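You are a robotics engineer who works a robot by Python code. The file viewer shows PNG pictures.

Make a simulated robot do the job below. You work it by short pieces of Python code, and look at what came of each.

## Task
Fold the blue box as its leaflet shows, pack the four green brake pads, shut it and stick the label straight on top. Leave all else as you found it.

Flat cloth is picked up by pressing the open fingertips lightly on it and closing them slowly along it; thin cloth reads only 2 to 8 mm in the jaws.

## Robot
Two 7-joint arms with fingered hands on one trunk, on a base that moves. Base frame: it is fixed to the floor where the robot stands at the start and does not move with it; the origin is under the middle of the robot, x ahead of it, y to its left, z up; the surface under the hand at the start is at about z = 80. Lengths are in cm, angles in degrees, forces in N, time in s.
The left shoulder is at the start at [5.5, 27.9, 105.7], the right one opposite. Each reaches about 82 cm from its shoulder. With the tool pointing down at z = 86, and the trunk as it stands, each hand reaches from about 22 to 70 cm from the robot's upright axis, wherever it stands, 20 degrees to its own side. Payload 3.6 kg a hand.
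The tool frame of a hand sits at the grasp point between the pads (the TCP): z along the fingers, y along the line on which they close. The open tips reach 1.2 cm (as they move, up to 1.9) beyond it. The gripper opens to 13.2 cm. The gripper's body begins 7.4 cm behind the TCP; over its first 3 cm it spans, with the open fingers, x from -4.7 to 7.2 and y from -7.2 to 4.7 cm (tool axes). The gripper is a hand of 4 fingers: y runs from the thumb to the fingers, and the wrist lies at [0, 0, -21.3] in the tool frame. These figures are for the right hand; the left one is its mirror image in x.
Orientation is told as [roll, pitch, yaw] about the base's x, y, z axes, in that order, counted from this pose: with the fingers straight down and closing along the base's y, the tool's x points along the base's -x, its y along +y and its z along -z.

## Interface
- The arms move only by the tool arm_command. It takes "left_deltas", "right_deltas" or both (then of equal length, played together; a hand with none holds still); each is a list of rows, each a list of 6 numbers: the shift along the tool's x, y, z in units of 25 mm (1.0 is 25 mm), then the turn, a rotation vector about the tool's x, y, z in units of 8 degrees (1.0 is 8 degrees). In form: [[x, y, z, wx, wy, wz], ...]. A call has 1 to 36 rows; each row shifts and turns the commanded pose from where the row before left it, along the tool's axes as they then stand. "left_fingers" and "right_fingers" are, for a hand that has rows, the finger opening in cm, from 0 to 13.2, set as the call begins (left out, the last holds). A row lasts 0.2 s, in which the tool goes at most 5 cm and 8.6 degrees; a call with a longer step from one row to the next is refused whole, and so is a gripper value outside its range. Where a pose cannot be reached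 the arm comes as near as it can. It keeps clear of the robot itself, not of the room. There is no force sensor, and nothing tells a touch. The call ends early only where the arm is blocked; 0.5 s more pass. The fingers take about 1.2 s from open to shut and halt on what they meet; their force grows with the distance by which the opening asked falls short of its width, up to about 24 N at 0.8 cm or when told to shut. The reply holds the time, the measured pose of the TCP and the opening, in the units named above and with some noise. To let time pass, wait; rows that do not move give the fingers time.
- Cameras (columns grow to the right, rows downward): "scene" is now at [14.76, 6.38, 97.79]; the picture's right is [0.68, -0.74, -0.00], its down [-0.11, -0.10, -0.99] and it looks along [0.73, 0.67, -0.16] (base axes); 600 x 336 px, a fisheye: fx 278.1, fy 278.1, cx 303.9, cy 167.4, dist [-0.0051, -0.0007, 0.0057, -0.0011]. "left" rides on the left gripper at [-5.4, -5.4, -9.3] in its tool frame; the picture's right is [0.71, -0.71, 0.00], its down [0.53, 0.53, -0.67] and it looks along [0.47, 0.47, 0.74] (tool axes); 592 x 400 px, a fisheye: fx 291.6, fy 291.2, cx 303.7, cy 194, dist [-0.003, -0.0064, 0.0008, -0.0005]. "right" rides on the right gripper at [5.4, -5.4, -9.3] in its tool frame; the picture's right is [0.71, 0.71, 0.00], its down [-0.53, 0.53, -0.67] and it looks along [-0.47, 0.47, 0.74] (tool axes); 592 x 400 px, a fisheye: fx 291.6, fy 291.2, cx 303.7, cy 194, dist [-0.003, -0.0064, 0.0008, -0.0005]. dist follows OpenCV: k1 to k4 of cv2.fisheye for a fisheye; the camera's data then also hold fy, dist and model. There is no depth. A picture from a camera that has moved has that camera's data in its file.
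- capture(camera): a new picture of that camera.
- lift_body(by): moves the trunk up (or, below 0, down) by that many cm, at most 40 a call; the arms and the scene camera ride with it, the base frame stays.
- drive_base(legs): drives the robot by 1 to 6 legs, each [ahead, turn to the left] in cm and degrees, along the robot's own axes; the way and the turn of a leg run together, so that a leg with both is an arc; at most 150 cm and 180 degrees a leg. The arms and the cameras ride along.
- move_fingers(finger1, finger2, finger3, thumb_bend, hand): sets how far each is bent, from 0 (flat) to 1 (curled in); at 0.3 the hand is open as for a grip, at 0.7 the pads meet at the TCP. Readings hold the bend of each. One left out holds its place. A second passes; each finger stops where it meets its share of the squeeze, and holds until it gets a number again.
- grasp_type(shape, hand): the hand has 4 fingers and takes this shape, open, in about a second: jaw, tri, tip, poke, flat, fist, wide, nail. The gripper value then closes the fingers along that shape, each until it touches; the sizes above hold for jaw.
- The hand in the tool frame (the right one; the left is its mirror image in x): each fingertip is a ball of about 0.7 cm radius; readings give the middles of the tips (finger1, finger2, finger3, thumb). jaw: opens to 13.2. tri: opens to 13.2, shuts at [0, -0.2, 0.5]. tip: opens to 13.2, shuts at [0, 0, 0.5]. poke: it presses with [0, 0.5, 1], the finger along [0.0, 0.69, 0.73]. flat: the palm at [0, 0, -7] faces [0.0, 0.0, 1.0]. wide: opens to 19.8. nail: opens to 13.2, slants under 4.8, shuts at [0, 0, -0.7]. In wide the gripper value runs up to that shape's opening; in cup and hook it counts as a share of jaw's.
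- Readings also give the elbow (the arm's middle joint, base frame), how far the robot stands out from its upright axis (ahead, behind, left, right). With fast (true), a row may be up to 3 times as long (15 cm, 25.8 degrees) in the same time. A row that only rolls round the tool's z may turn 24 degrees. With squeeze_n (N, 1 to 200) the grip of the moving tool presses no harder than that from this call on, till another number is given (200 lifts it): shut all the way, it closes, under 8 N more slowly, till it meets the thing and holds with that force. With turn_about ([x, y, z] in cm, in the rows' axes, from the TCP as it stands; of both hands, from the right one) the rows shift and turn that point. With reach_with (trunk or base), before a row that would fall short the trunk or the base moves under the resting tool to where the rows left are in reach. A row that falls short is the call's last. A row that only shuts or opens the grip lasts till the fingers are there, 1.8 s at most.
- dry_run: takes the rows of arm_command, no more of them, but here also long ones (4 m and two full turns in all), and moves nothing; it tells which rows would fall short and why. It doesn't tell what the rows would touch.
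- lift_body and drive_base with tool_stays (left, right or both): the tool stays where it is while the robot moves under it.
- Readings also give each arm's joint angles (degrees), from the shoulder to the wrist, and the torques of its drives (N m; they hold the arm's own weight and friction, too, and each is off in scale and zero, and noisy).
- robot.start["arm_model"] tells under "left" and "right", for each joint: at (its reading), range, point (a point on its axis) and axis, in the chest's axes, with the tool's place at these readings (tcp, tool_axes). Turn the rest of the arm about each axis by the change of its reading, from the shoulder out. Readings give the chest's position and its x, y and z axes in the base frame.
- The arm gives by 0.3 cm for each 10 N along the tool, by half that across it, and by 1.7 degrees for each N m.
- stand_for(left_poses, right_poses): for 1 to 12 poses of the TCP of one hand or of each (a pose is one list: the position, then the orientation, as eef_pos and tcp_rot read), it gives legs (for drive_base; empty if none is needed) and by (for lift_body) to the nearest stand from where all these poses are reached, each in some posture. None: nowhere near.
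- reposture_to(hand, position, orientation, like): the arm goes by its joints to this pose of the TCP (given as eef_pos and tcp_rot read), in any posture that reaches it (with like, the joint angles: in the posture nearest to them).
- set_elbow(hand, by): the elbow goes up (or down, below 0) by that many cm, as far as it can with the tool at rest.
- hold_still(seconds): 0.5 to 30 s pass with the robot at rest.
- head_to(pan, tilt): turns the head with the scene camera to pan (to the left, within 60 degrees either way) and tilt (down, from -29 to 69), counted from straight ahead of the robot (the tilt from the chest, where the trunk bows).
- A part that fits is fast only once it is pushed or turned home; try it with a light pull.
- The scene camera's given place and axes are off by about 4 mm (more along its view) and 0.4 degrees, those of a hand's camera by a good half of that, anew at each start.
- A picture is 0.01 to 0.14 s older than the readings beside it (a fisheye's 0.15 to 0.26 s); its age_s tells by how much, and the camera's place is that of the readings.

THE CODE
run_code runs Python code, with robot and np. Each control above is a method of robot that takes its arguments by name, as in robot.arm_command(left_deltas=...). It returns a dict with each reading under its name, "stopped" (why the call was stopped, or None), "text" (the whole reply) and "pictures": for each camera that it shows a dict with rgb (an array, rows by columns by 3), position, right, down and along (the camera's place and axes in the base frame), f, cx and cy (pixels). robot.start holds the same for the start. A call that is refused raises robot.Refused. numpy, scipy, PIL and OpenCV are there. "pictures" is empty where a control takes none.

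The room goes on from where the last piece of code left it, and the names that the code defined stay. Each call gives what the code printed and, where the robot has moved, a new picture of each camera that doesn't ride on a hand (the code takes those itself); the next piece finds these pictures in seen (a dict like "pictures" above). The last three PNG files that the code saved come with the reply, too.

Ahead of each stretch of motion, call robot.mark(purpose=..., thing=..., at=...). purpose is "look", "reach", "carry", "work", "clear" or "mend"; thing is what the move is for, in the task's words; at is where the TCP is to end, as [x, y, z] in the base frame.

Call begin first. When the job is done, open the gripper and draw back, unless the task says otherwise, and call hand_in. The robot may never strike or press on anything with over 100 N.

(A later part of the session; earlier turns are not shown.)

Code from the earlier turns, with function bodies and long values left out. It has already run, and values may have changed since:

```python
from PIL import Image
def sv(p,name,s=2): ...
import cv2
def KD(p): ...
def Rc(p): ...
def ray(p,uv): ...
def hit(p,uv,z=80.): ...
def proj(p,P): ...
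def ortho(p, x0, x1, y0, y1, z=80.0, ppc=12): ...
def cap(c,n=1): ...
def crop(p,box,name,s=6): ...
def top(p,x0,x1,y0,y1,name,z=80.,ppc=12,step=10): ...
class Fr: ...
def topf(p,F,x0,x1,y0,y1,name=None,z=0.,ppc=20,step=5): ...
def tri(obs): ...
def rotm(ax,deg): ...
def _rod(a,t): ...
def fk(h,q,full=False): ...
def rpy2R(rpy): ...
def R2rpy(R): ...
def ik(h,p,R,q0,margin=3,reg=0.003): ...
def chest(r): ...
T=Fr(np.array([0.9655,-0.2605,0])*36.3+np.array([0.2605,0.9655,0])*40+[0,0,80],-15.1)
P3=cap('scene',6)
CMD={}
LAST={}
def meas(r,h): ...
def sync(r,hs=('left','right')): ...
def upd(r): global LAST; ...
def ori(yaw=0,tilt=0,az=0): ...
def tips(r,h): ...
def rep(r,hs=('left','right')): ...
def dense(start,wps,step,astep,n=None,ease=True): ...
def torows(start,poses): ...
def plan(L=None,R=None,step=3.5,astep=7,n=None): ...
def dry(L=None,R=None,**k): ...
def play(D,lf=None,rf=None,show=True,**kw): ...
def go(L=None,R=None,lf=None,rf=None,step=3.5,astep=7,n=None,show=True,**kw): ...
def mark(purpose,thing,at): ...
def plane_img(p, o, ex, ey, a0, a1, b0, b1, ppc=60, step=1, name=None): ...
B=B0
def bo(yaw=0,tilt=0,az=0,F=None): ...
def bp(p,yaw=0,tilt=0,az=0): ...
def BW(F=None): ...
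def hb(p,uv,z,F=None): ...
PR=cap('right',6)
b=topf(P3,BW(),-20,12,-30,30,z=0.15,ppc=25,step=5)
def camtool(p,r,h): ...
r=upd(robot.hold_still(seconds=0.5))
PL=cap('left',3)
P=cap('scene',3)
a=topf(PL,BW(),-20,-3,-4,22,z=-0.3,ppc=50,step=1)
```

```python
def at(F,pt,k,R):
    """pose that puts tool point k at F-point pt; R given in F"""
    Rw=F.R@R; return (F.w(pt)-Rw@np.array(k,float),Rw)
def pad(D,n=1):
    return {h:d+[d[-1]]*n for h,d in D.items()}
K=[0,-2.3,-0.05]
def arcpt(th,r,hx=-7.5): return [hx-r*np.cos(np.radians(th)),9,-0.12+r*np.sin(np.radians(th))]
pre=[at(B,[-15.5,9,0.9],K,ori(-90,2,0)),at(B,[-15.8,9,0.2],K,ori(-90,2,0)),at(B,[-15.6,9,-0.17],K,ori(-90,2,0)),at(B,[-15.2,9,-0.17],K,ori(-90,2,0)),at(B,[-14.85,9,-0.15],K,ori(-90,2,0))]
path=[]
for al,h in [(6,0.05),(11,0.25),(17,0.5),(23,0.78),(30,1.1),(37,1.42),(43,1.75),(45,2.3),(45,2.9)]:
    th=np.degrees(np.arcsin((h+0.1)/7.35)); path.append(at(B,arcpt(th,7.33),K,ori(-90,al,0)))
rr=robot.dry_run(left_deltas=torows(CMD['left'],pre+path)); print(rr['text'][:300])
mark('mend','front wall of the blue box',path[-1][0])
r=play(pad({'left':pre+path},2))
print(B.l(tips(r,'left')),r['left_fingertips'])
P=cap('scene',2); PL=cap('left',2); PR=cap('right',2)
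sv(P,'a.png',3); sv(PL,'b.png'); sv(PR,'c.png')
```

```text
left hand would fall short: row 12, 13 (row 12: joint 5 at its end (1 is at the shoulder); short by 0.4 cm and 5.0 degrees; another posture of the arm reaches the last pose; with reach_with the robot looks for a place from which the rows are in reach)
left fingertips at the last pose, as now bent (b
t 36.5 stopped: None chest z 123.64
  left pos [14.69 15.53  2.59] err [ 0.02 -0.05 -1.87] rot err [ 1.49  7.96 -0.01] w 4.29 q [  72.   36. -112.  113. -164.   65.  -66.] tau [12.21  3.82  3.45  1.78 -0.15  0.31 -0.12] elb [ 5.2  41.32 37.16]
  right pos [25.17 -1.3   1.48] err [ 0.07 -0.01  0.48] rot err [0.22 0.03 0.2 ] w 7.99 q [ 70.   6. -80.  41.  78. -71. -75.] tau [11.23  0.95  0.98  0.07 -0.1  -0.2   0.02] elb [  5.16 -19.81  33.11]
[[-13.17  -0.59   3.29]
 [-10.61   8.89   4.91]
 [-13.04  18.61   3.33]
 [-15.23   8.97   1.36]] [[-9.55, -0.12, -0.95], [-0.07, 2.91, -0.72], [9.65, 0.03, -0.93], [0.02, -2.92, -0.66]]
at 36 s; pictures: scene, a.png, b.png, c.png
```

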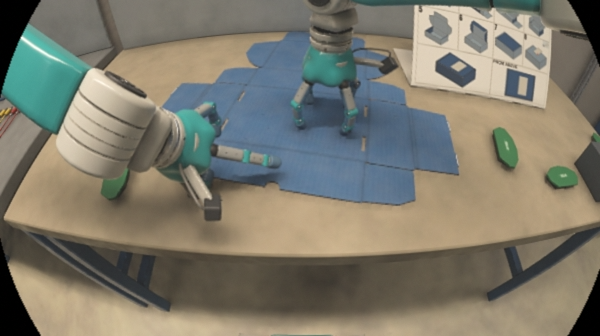

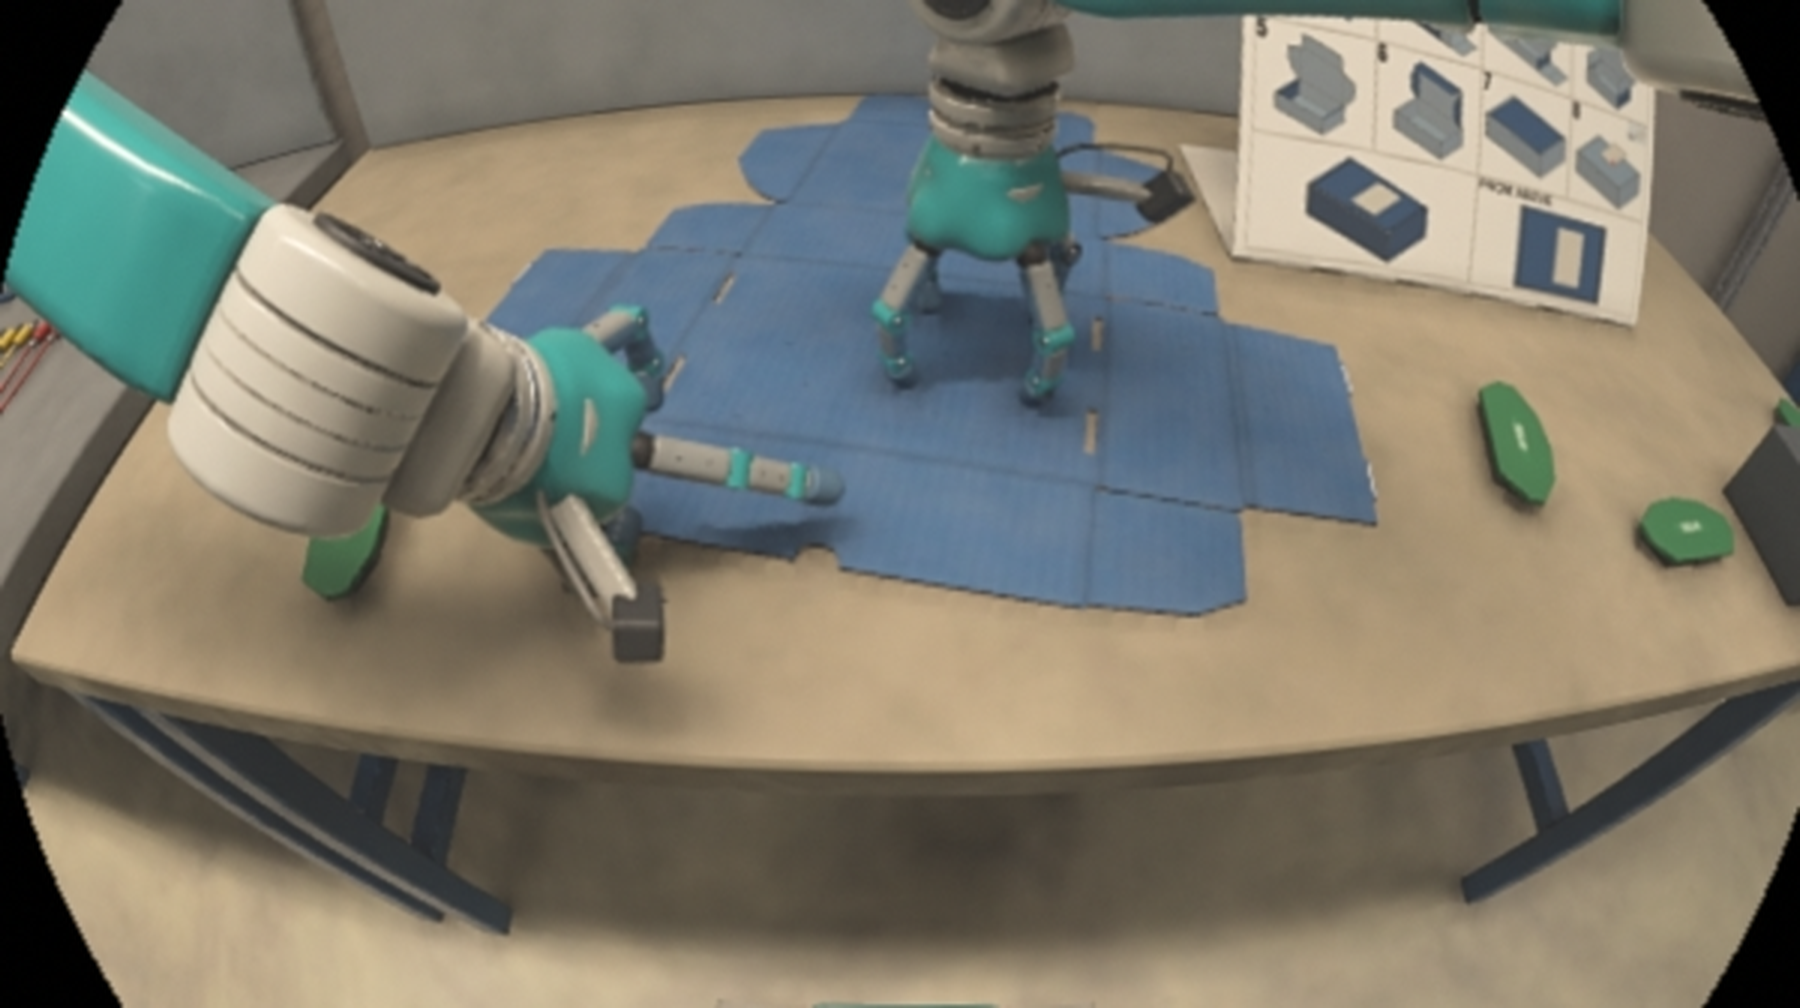

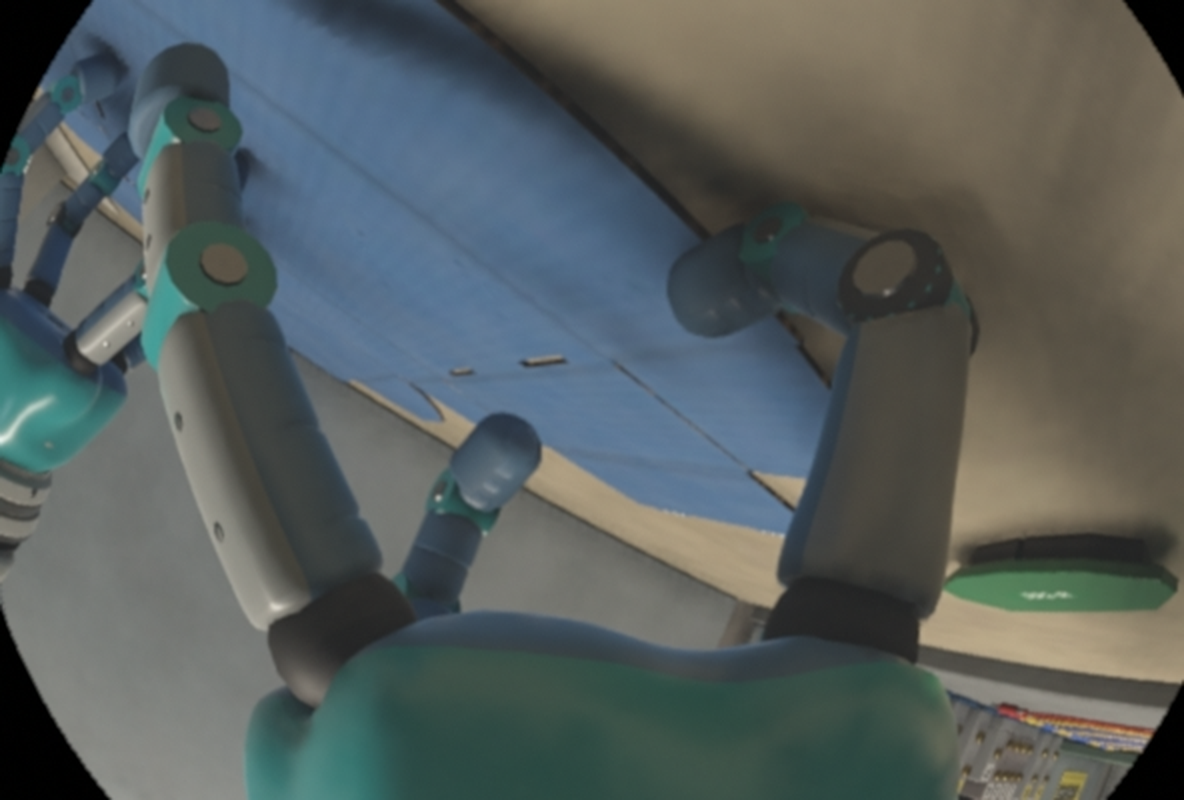

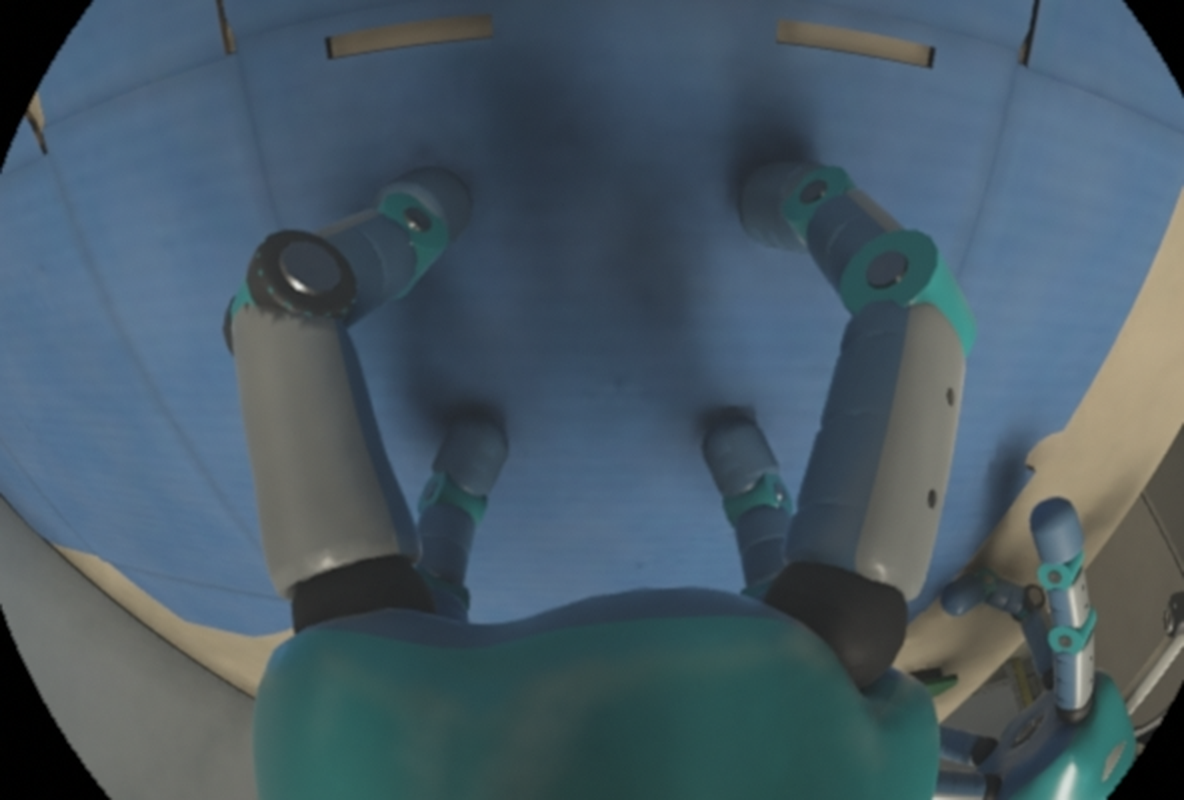

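```python
sync(LAST,['left'])
def tochest(pose,r=None):
    r=r or LAST; c,Rch=chest(r); return Rch.T@(T.w(pose[0])-c),Rch.T@T.R@pose[1]
def ikT(h,pose,q0,r=None,margin=3):
    p,R=tochest(pose,r); q,e=ik(h,p,R,q0,margin)
    c,Rch=chest(r or LAST); el=T.l(c+Rch@fk(h,q,True)[2][3])
    return q,e,el
def chain(h,poses,q0,show=True,r=None):
    q=np.array(q0,float); out=[]
    for ps in poses:
        q,e,el=ikT(h,ps,q,r); out.append((q,e))
        if show: print('   ',q.round(0),'err %.2f'%e,'elb',el.round(0),'wrist',(ps[0]-21.3*ps[1][:,2]).round(0))
    return out
def ori2(az,tilt,low):
    """fingers toward azimuth az, tilted from down; 'low' = tool-frame angle (deg from +x toward +y) of the side that is lowest/trailing"""
    return ori(az-low,tilt,az)
# check: at ori(yaw) tool direction at angle a (from x to y) lies at azimuth 180+yaw-a ; trailing side = az+180 -> yaw=az+a
def ori2(az,tilt,low): return ori(az+low,tilt,az)
TH,F2=-90,90
def tipk(low,rho=5.2,z=0.5): return [rho*np.cos(np.radians(low)),rho*np.sin(np.radians(low)),z]
B1=Fr([12,0.8,0],0); B2=Fr([4.7,0.8,0],0)
def Ry(a): return rotm([0,1,0],a)
def Rx(a): return rotm([1,0,0],a)
def Rz(a): return rotm([0,0,1],a)
for low in (TH,F2):
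    fw=[at(B1,[-14,9.5,-1],tipk(low),ori2(-50,55,low)),at(B1,[-13,9.5,3.5],tipk(low),ori2(-50,45,low)),at(B1,[-6.5,9.5,6],tipk(low),ori2(-50,25,low))]
    bw=[at(B2,np.array([8.1,0,0])+Ry(-a)@[8,10,-0.8],tipk(low),Ry(-a)@ori2(-95,68,low)) for a in (15,45,75,110)]
    sw=[at(B2,[-6.2,25,-1],tipk(low),ori2(-90,60,low)),at(B2,[-5,23,9],tipk(low),ori2(-90,40,low)),at(B2,[0,13.5,13],tipk(low),ori2(-90,10,low)),at(B2,[0,7,8],tipk(low),ori2(-90,0,low))]
    for nm,q0 in (('same',[60,40,-70,100,-110,70,-60]),('flip',[60,40,-70,100,70,-70,60])):
        print('low',low,nm)
        for ps in (fw,bw,sw): chain('left',ps,q0); print()
```

```text
low -90 same
    [   1.   38.  -54.  125. -161.   39. -169.] err 2.92 elb [-23.  48.  18.] wrist [-12.  22.  16.]
    [   5.   30.  -49.  132. -161.   65. -169.] err 1.61 elb [-21.  45.  16.] wrist [-9. 19. 23.]
    [  25.   19.  -47.  119. -152.   92. -165.] err 0.00 elb [-9. 38. 17.] wrist [ 3. 14. 28.]

    [  66.   38. -107.   71. -161.  -38. -151.] err 0.00 elb [ 4. 43. 35.] wrist [19. 29. 14.]
    [  67.   47. -103.   92. -161.  -20. -169.] err 5.17 elb [ 3. 47. 38.] wrist [11. 29. 15.]
    [  84.   47. -112.  111. -161.    7. -169.] err 14.80 elb [ 5. 44. 45.] wrist [ 4. 29. 12.]
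    [ 102.  -20. -144.  124. -161.  112. -120.] err 18.17 elb [ 1. 10. 42.] wrist [-2. 29.  5.]

    [  55.   70. -115.  110. -161.  -25. -162.] err 0.00 elb [-7. 57. 39.] wrist [-2. 42. 14.]
    [  92.   68. -134.  135. -156.    4. -145.] err 0.00 elb [-2. 53. 51.] wrist [-0. 34. 29.]
    [ 133.   10. -144.  120. -129.   -3. -112.] err 0.02 elb [ 1. 19. 63.] wrist [ 5. 13. 35.]
    [ 134.  -15. -144.  100. -161.  -14.  -62.] err 0.06 elb [-4.  8. 57.] wrist [ 5.  3. 30.]

low -90 flip
    [ 25.  44. -86. 127. -22. -47.  64.] err 0.00 elb [-12.  50.  22.] wrist [-12.  22.  16.]
    [ 38.  43. -86. 134.   1. -62.  59.] err 0.00 elb [-6. 48. 25.] wrist [-9. 19. 23.]
    [ 59.  36. -82. 120.  42. -68.  50.] err 0.00 elb [ 3. 42. 32.] wrist [ 3. 14. 28.]

    [  37.   33.  -53.   71.  124.  -49. -107.] err 0.01 elb [-4. 44. 24.] wrist [19. 29. 14.]
    [  25.   39.  -49.   93.  113.  -32. -124.] err 0.00 elb [-10.  48.  22.] wrist [11. 29. 15.]
    [   8.   35.  -40.  102.  110.  -28. -160.] err 0.01 elb [-19.  47.  18.] wrist [ 4. 29. 12.]
    [  33.   45.  -92.   94.   52.   41. -122.] err 0.00 elb [-9. 49. 24.] wrist [-2. 29.  5.]

    [  68.   63. -135.  110.   46.   32.   -4.] err 0.00 elb [-2. 54. 41.] wrist [-2. 42. 14.]
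    [  87.   71. -128.  135.   58.   -7.   -0.] err 0.00 elb [-3. 54. 50.] wrist [-0. 34. 29.]
    [ 100.   37. -109.  121.   82.  -45.   15.] err 0.00 elb [ 7. 37. 52.] wrist [ 5. 13. 35.]
    [  97.   15. -109.  102.   88.  -53.   15.] err 0.01 elb [ 8. 26. 47.] wrist [ 5.  3. 30.]

low 90 same
    [ -22.   17.  -37.  125. -161.   45.  -22.] err 0.01 elb [-35.  38.  15.] wrist [-12.  22.  16.]
    [ -12.   13.  -35.  132. -161.   70.  -16.] err 1.33 elb [-30.  36.  13.] wrist [-9. 19. 23.]
    [  17.    9.  -39.  118. -160.   98.    3.] err 0.01 elb [-14.  34.  15.] wrist [ 3. 14. 28.]

    [  34.   30.  -46.   71.  -63.   53. -104.] err 0.00 elb [-5. 43. 22.] wrist [19. 29. 14.]
    [  22.   36.  -43.   93.  -74.   37. -121.] err 0.02 elb [-11.  47.  20.] wrist [11. 29. 15.]
    [   6.   32.  -37.  102.  -75.   31. -158.] err 0.01 elb [-20.  46.  17.] wrist [ 4. 29. 12.]
    [  33.   45.  -92.   94. -128.  -41. -122.] err 0.00 elb [-8. 49. 24.] wrist [-2. 29.  5.]

    [  6.  65. -50. 110. -59.  39. -96.] err 0.00 elb [-21.  58.  29.] wrist [-2. 42. 14.]
    [  33.   74.  -63.  135. -100.   41.  -31.] err 0.00 elb [-12.  59.  37.] wrist [-0. 34. 29.]
    [  62.   36.  -70.  121. -111.   85.    4.] err 0.00 elb [ 4. 42. 34.] wrist [ 5. 13. 35.]
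    [  65.   17.  -78.  102. -115.   88.    6.] err 0.00 elb [ 5. 31. 32.] wrist [ 5.  3. 30.]

low 90 flip
    [-17.  23. -42. 125.  14. -43. 169.] err 0.00 elb [-33.  41.  15.] wrist [-12.  22.  16.]
    [-12.  13. -39. 132.  12. -70. 169.] err 0.00 elb [-30.  36.  13.] wrist [-9. 19. 23.]
    [  10.   -2.  -31.  118.   10. -102.  169.] err 0.01 elb [-18.  28.  13.] wrist [ 3. 14. 28.]

    [ 34.  30. -46.  71. 117. -53.  76.] err 0.00 elb [-5. 43. 22.] wrist [19. 29. 14.]
    [ 22.  36. -43.  93. 106. -37.  59.] err 0.02 elb [-11.  47.  20.] wrist [11. 29. 15.]
    [  6.  32. -37. 102. 105. -31.  22.] err 0.01 elb [-20.  46.  17.] wrist [ 4. 29. 12.]
    [ -9.  16. -24.  93. 116. -48. -39.] err 0.01 elb [-28.  39.  13.] wrist [-2. 29.  5.]

    [  5.  64. -47. 110. 119. -41.  86.] err 0.02 elb [-21.  58.  28.] wrist [-2. 42. 14.]
    [ 30.  73. -58. 135.  80. -44. 148.] err 0.00 elb [-13.  59.  36.] wrist [-0. 34. 29.]
    [  39.   20.  -45.  121.   53. -112.  169.] err 0.01 elb [-3. 37. 22.] wrist [ 5. 13. 35.]
    [  42.    6.  -56.  101.   41. -111.  169.] err 0.00 elb [-2. 29. 21.] wrist [ 5.  3. 30.]
at 36 s; pictures: none, as the robot has not moved
```

```python
def dryp(h,poses,shift=(0,0,0),show=True):
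    ps=[(p+np.array(shift),R) for p,R in poses]
    r=robot.dry_run(**{h+'_deltas':torows(CMD[h],ps)}); t=r['text'].split('\n')[0]
    if show: print(t[:420])
    return t.startswith('every row is in reach')
up=[(CMD['left'][0]+[-1,1,5],CMD['left'][1])]
def fwpath(az,tilt,low,F):
    return [at(F,np.array([-7.9,9.5,0.1])+Ry(a)@[-6.1,0,-0.8],tipk(low),ori2(az,tilt,low)) for a in (-8,20,50,80,110)]
def bwpath(low,F,tilt=68):
    return [at(F,np.array([8.1,0,0])+Ry(-a)@[8,10,-0.8],tipk(low),Ry(-a)@ori2(-95,tilt,low)) for a in (15,30,45,60,75,90,110)]
for sh in (6.5,0):
  for az,tilt in ((-50,55),(-60,55),(-60,45)):
    mid=[([6-sh,22,8],ori2(az,20,F2-60)),([2-sh,18,6],ori2(az,35,F2-20))]
    mid=[(np.array(p,float),R) for p,R in mid]
    u=[(up[0][0]-[sh,0,0],up[0][1])]
    print(sh,az,tilt); dryp('left',u+mid+fwpath(az,tilt,F2,B1)+[at(B2,[0,18,12],tipk(F2),ori2(-80,60,F2))]+bwpath(F2,B2),(sh,0,0))
print(R2rpy(CMD['left'][1]),R2rpy(ori2(-50,55,F2)),R2rpy(ori2(-50,55,TH)))
```

```text
6.5 -50 55
left hand would fall short: row 15, 16 (row 15: joint 7 at its end (1 is at the shoulder); short by 0.5 cm and 4.0 degrees; another posture of the arm reaches the last pose; with reach_with the robot looks for a place from which the rows are in reach)
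6.5 -60 55
every row is in reach
6.5 -60 45
every row is in reach
0 -50 55
left hand would fall short: row 15, 16 (row 15: joint 7 at its end (1 is at the shoulder); short by 0.6 cm and 4.0 degrees; another posture of the arm reaches the last pose; with reach_with the robot looks for a place from which the rows are in reach)
0 -60 55
left hand would fall short: row 15, 16 (row 15: joint 7 at its end (1 is at the shoulder); short by 0.5 cm and 4.0 degrees; another posture of the arm reaches the last pose; with reach_with the robot looks for a place from which the rows are in reach)
0 -60 45
left hand would fall short: row 15, 16 (row 15: joint 7 at its end (1 is at the shoulder); short by 0.5 cm and 4.0 degrees; another posture of the arm reaches the last pose; with reach_with the robot looks for a place from which the rows are in reach)
[  36.9   -0.1 -101.3] [-55.   0.  40.] [  55.   -0. -140.]
at 36 s; pictures: scene
```

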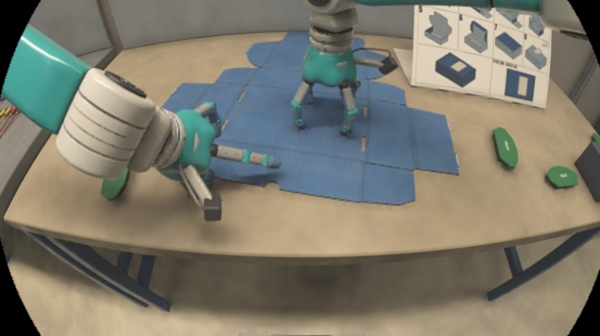

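```python
def gok(L=None,R=None,lf=None,rf=None,step=3.5,astep=7,n=None,tail=0,show=True,**kw):
    D=plan(L,R,step,astep,n)
    if tail: D=pad(D,tail)
    return playk(D,lf,rf,show,**kw)
def playk(D,lf=None,rf=None,show=True,**kw):
    m=len(next(iter(D.values()))); idx=sorted(set(np.linspace(0,m-1,min(m,36)).round().astype(int)))
    t=robot.dry_run(**{h+'_deltas':torows(CMD[h],[d[i] for i in idx]) for h,d in D.items()})['text']
    if not t.startswith('every row is in reach'): raise RuntimeError(t[:700])
    return play(D,lf,rf,show,**kw)
mark('clear','front wall of the blue box',CMD['left'][0]+[-1,1,5])
r=gok([(CMD['left'][0]+[-1,1,5],B.R@ori(-90,28,0))],[bp([1,-5.5,2.6],45)],n=3,show=False)
r=upd(robot.grasp_type(shape='jaw',hand='left'))
Lt=[([6,22,9],ori2(-55,25,F2-70)),at(B1,[-12,19,7],tipk(F2),ori2(-55,52,F2))]
Rt=[bp([-1,-5.5,2.8],45),bp([-1,-5.5,2.0],45),bp([-1,-5.5,0.85],45)]
mark('reach','blue box',Rt[-1][0])
r=gok(Lt,Rt,lf=9,rf=13.2,astep=8)
print(tips(r,'right'),r['right_fingertips'],r['left_fingertips'])
```

```text
t 42.9 stopped: None chest z 123.58
  left pos [ 1.46 17.57 11.64] err [-0.15  0.07  0.23] rot err [-0.37  0.35  0.2 ] w 8.98 q [   7.   62.  -51.  142. -157.   39.   22.] tau [ 4.38  7.64  2.83  4.1  -0.16 -0.5  -0.11] elb [-20.49  57.52  27.51]
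  right pos [23.02 -0.93  1.35] err [-0.12 -0.03  0.5 ] rot err [-0.06 -0.28 -0.  ] w 13.15 q [ 70.  10. -82.  51.  77. -70. -68.] tau [12.02  1.98  0.98  0.17  0.09  0.06  0.14] elb [  5.37 -21.79  33.06]
[[16.86 -5.01  0.83]
 [19.02  5.14  0.79]
 [29.1   3.18  0.87]
 [27.07 -7.    0.87]] [[7.39, 0.02, 0.49], [-0.04, 7.27, 0.53], [-7.34, 0.05, 0.51], [0.0, -7.3, 0.51]] [[-5.2, -0.01, 0.51], [0.02, 5.06, 0.52], [5.15, 0.0, 0.5], [0.02, -5.23, 0.49]]
at 43 s; pictures: scene
```

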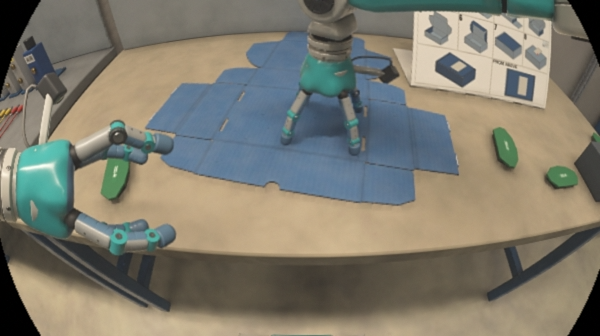

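```python
Bm=Fr([18.5,0.8,0],0)
Rt=[at(Bm,[-1,-5.5,0.85],[0,0,0],ori(45))]
mark('work','blue box',Rt[-1][0])
r=gok(R=Rt,n=8,tail=1)
P=cap('scene',3)
topf(P,Fr(T.o,T.a),-5,62,-40,40,'a.png',z=0.15,ppc=16);
```

```text
t 44.9 stopped: None chest z 123.58
  left pos [ 1.49 17.61 11.62] err [-0.12  0.11  0.21] rot err [-0.2   0.11  0.  ] w 8.98 q [   7.   62.  -51.  142. -157.   39.   22.] tau [ 4.53  6.86  2.74  4.32 -0.11 -0.39 -0.13] elb [-20.33  57.29  27.78]
  right pos [17.67 -4.54  1.4 ] err [0.17 0.16 0.55] rot err [ 0.35 -0.21 -0.3 ] w 13.16 q [ 67.  23. -85.  77.  72. -70. -65.] tau [ 9.75  2.16  1.03  0.3   0.31 -0.56  0.09] elb [  5.53 -28.93  33.31]
at 45 s; pictures: scene, a.png
```

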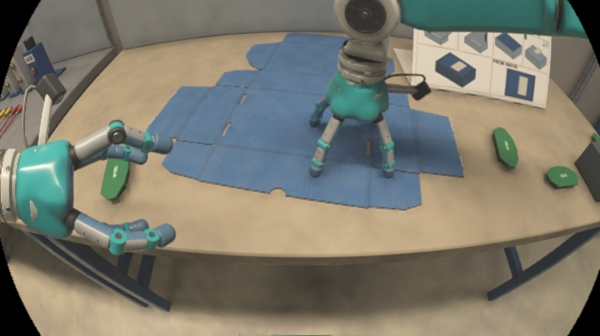

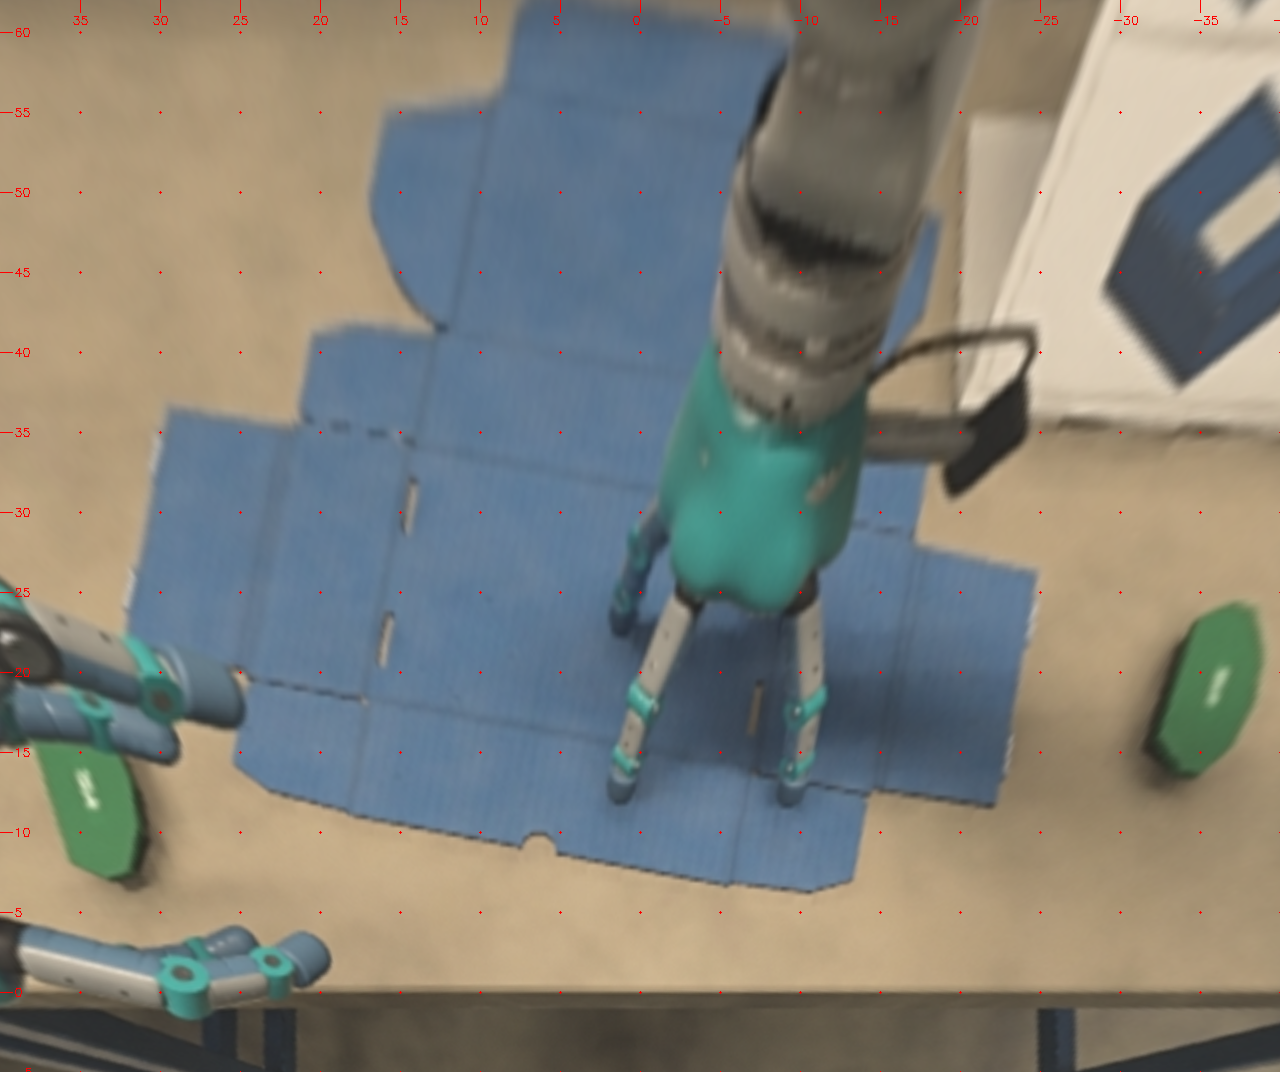

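```python
B=Fr([24.15,3.55,0],-10.5)
KL=tipk(F2,7.3); KR=tipk(TH,7.3)
RLp=ori2(-15,42,F2); RRp=ori2(95,20,TH)
pr=CMD['right']
Lt=[at(B,[-4,22,7],KL,ori2(-30,46,F2)),at(B,[8.5,21.6,3.5],KL,RLp),at(B,[9.2,21.6,1.5],KL,RLp)]
Rt=[(pr[0]+[0.3,0,2.5],pr[1]),at(B,[8.5,-21.6,3.0],KR,RRp),at(B,[9.2,-21.6,1.5],KR,RRp)]
mark('reach','blue box',Lt[-1][0])
r=gok(Lt,Rt,lf=13.2,step=4,astep=8,tail=1)
print(B.l(tips(r,'left')),B.l(tips(r,'right')))
P=cap('scene',2); PL=cap('left',2); PR=cap('right',2)
a=topf(PL,BW(),0,18,12,30,z=0.15,ppc=40,step=2); b=topf(PR,BW(),0,18,-30,-12,z=0.15,ppc=40,step=2)
Image.fromarray(np.hstack([a,b])).save('a.png'); sv(P,'b.png',3)
```

```text
t 47.6 stopped: None chest z 123.61
  left pos [41.57 20.84  6.81] err [-0.16 -0.08  0.05] rot err [ 0.04  0.31 -0.2 ] w 13.19 q [  55.   26.  -51.   51. -124.   38.    4.] tau [15.91  5.51  3.09  3.17 -0.06 -0.46 -0.09] elb [ 2.81 37.92 29.53]
  right pos [ 29.73 -12.85   4.74] err [-0.17 -0.15  0.27] rot err [-0.22 -0.18  0.2 ] w 13.16 q [ 62.  30. -68.  54.  90. -63. -56.] tau [15.48  4.91  2.64  1.36  0.12  0.09  0.15] elb [  4.79 -33.14  32.96]
[[16.26 27.12  6.43]
 [ 9.08 21.43  1.58]
 [12.41 13.04  6.37]
 [19.52 18.7  11.22]] [[  1.24 -15.69   4.19]
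 [  7.85  -8.13   6.71]
 [ 15.76 -14.23   4.3 ]
 [  9.09 -21.78   1.79]]
at 48 s; pictures: scene, a.png, b.png
```

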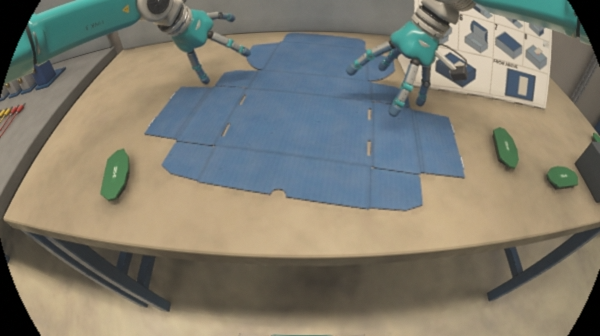

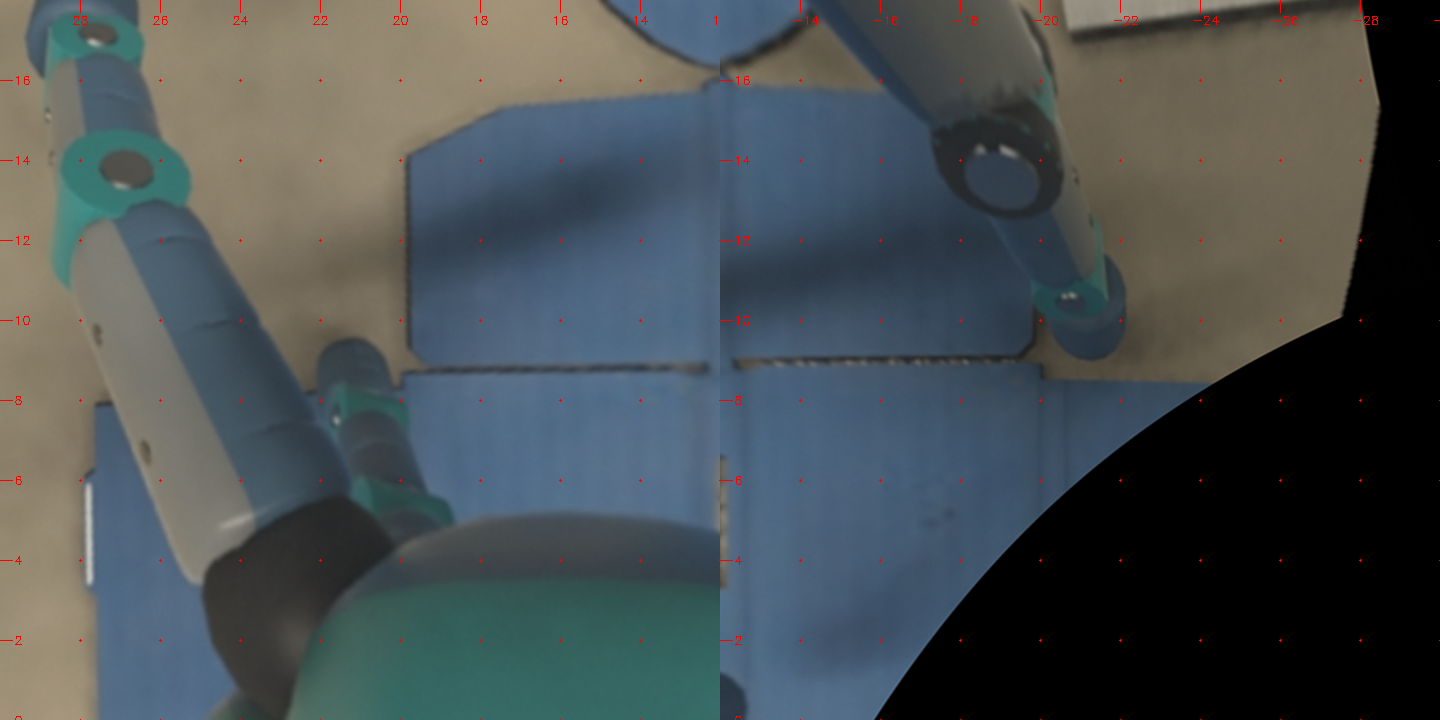

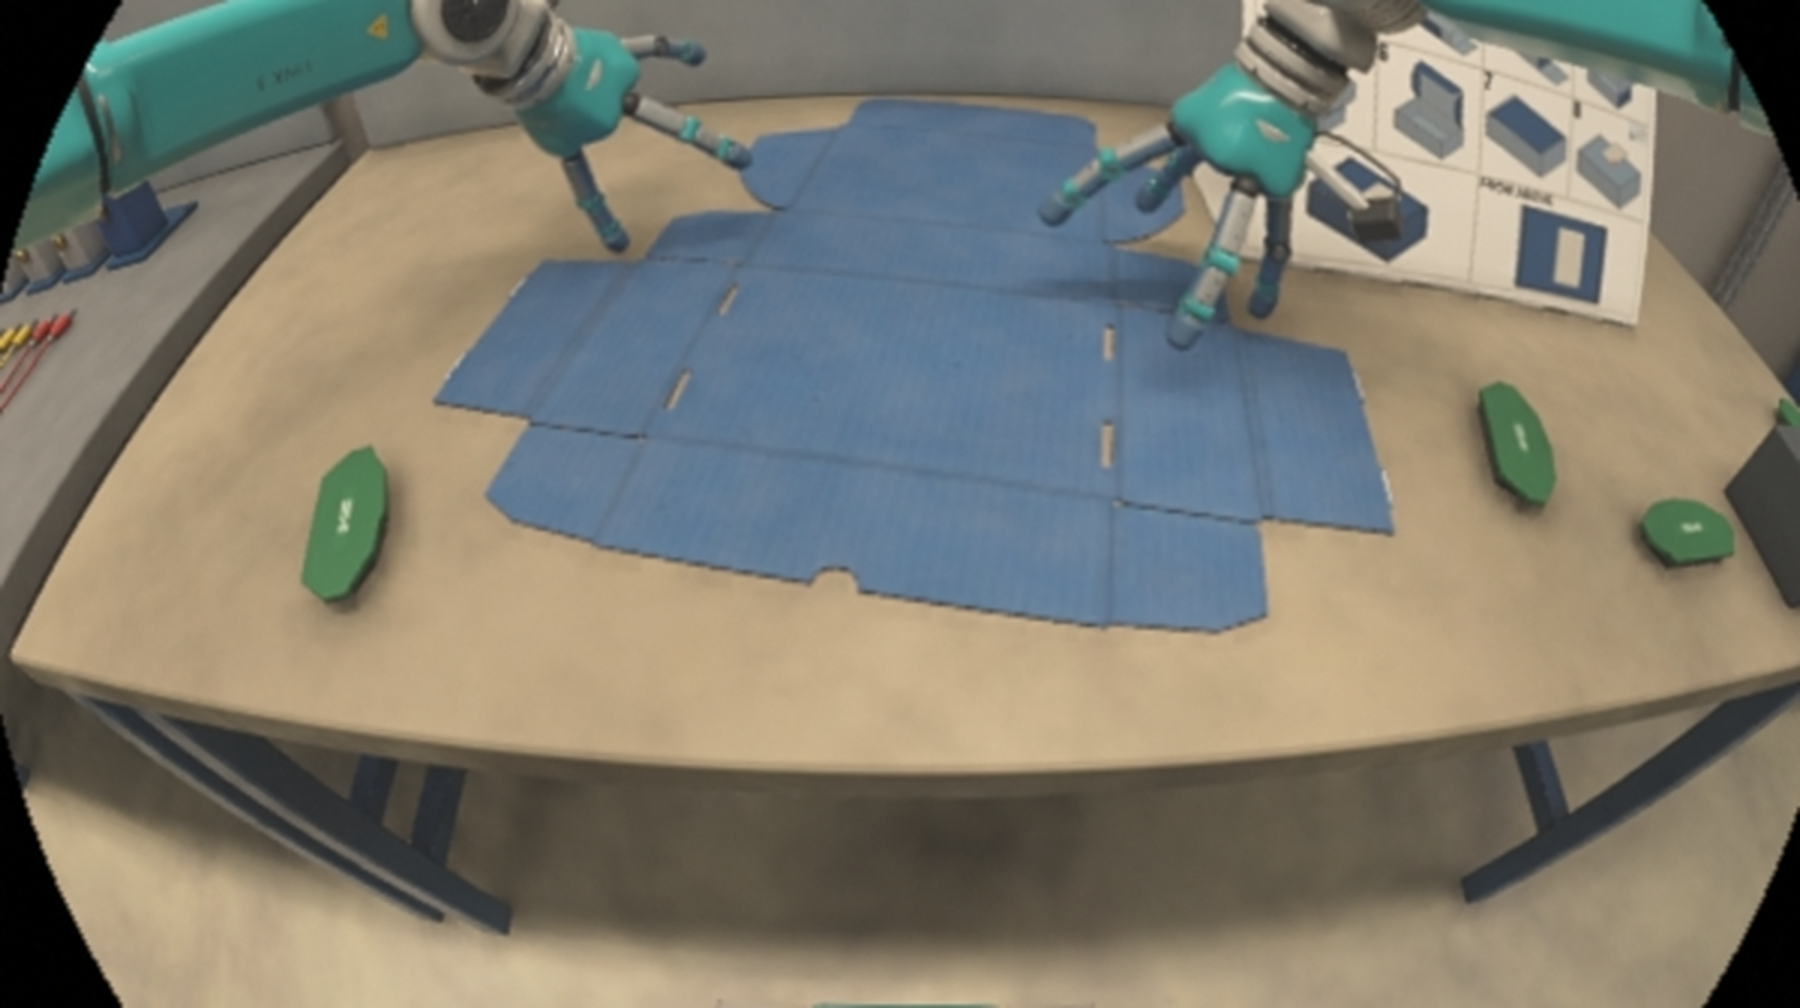

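```python
def drawpts(p,pts,s=4,box=None,col=(255,0,0),rad=0.7,im=None):
    if box is None: box=(0,0,p['rgb'].shape[1],p['rgb'].shape[0])
    if im is None: im=np.array(Image.fromarray(p['rgb']).crop(box).resize(((box[2]-box[0])*s,(box[3]-box[1])*s),Image.BICUBIC))
    for X in pts:
        uv=(proj(p,X)[0]-box[:2]+0.5)*s; rr=rad/np.linalg.norm(X-p['position'])*p['f']*s
        cv2.circle(im,(int(uv[0]),int(uv[1])),int(rr),col,1,cv2.LINE_AA)
    return im
tp=T.w(np.vstack([tips(LAST,'left'),tips(LAST,'right')]))
Image.fromarray(drawpts(P,tp,6,(180,0,460,130))).save('a.png')
Image.fromarray(drawpts(PL,tp,2)).save('b.png'); Image.fromarray(drawpts(PR,tp,2)).save('c.png')
HIST=[(P,PL,PR,LAST)]
```

```text
at 48 s; pictures: a.png, b.png, c.png
```

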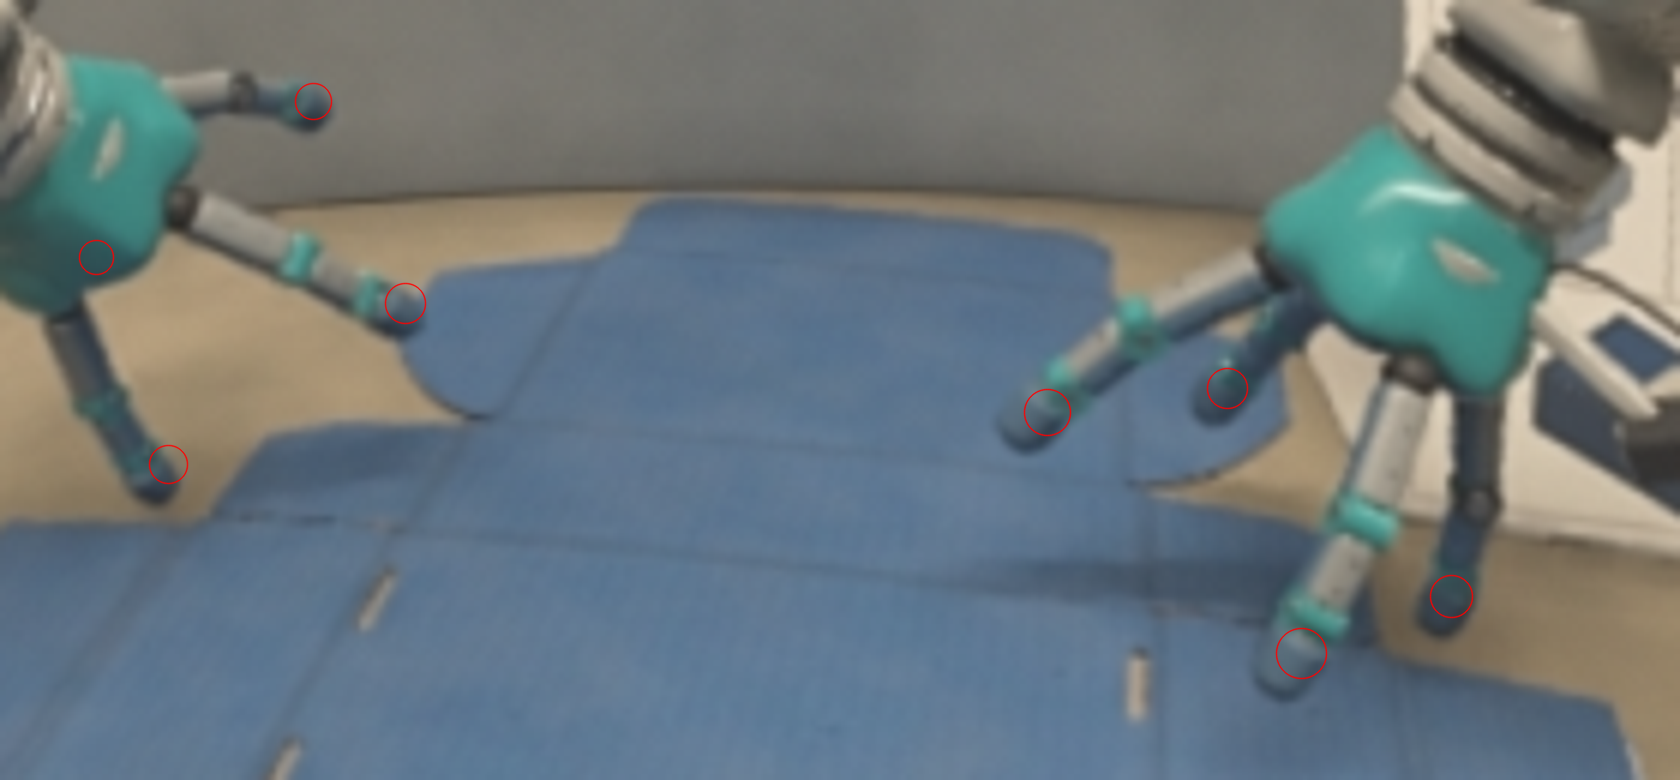

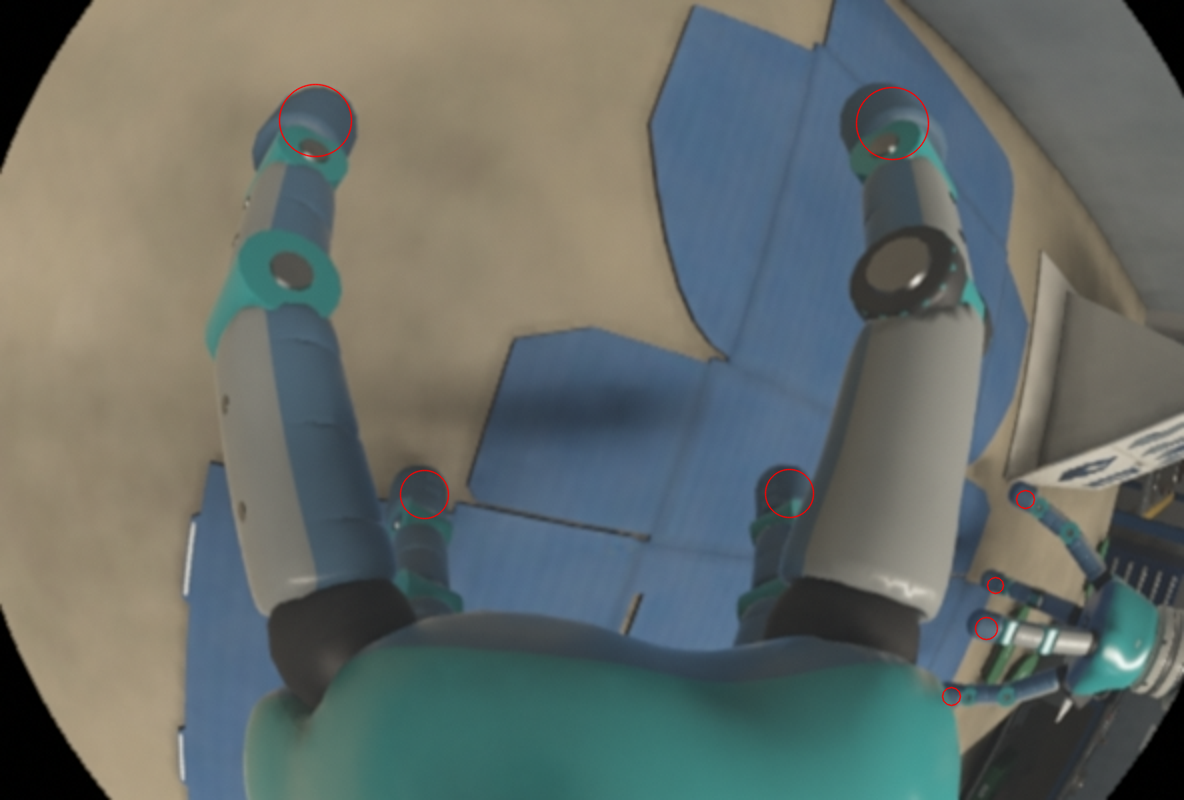

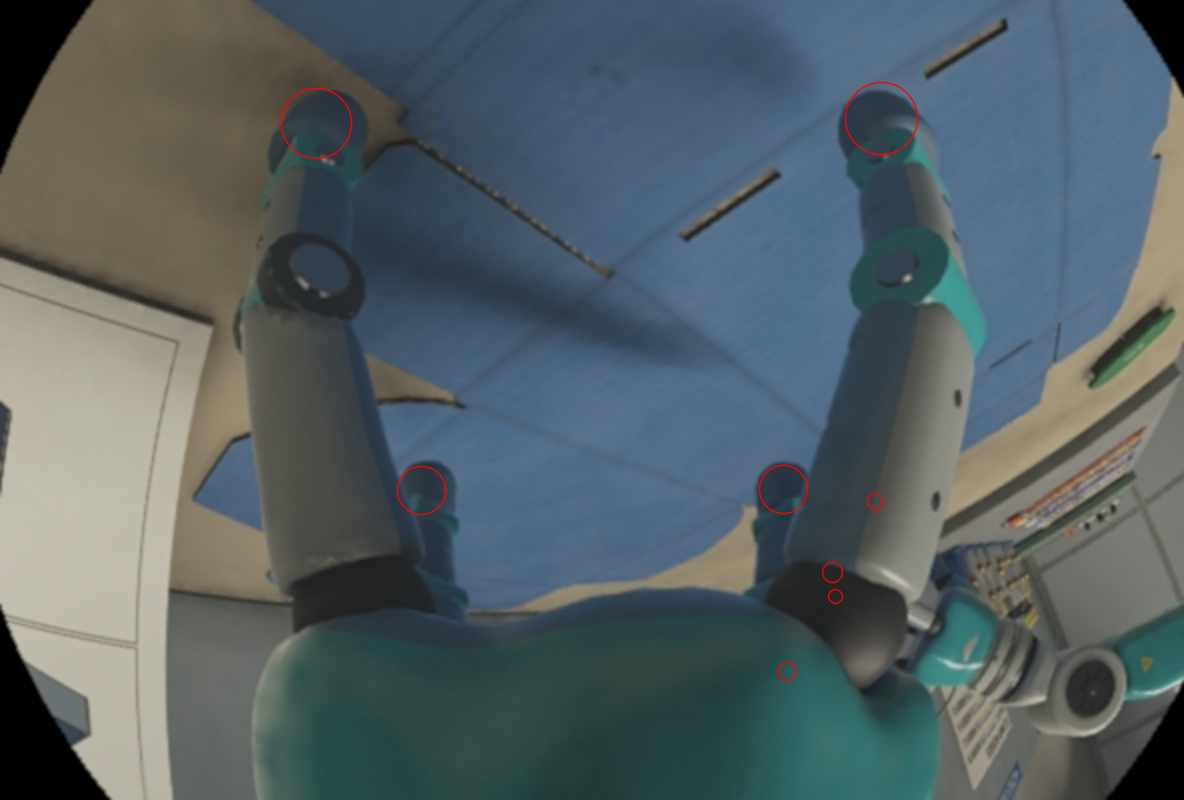

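```python
_cap=cap
def cap(c,n=1):
    p=_cap(c,n)
    if c=='scene': p['cx']-=1.6; p['cy']+=1.7
    return p
def shots(n=2):
    global P,PL,PR
    P=cap('scene',n); PL=cap('left',n); PR=cap('right',n); HIST.append((P,PL,PR,LAST))
TW=Fr(T.o,T.a)
Lt=[at(B,[9.8,21.3,1.1],KL,RLp),at(B,[9.8,21.2,0.45],KL,RLp)]
Rt=[at(B,[9.8,-21.3,1.0],KR,RRp),at(B,[9.8,-21.2,0.35],KR,RRp)]
r=gok(Lt,Rt,n=3,tail=1)
print(B.l(tips(r,'left'))[1],B.l(tips(r,'right'))[3])
shots()
topf(P,TW,-5,62,-40,40,'a.png',z=0.1,ppc=18);
```

```text
t 48.8 stopped: None chest z 123.61
  left pos [42.28 20.48  5.96] err [0.03 0.06 0.25] rot err [ 0.17  0.58 -0.1 ] w 13.17 q [  56.   24.  -51.   45. -122.   37.    1.] tau [14.71  3.71  2.35  1.97  0.02 -0.18 -0.17] elb [ 3.38 36.64 29.77]
  right pos [ 30.47 -12.47   3.58] err [-0.09 -0.04  0.26] rot err [-0.11 -0.09  0.1 ] w 13.16 q [ 63.  27. -67.  47.  91. -63. -60.] tau [14.89  3.19  2.12  1.12  0.03  0.05  0.06] elb [  4.67 -31.67  32.18]
[ 9.85 21.29  0.76] [  9.73 -21.26   0.62]
at 49 s; pictures: scene, a.png
```

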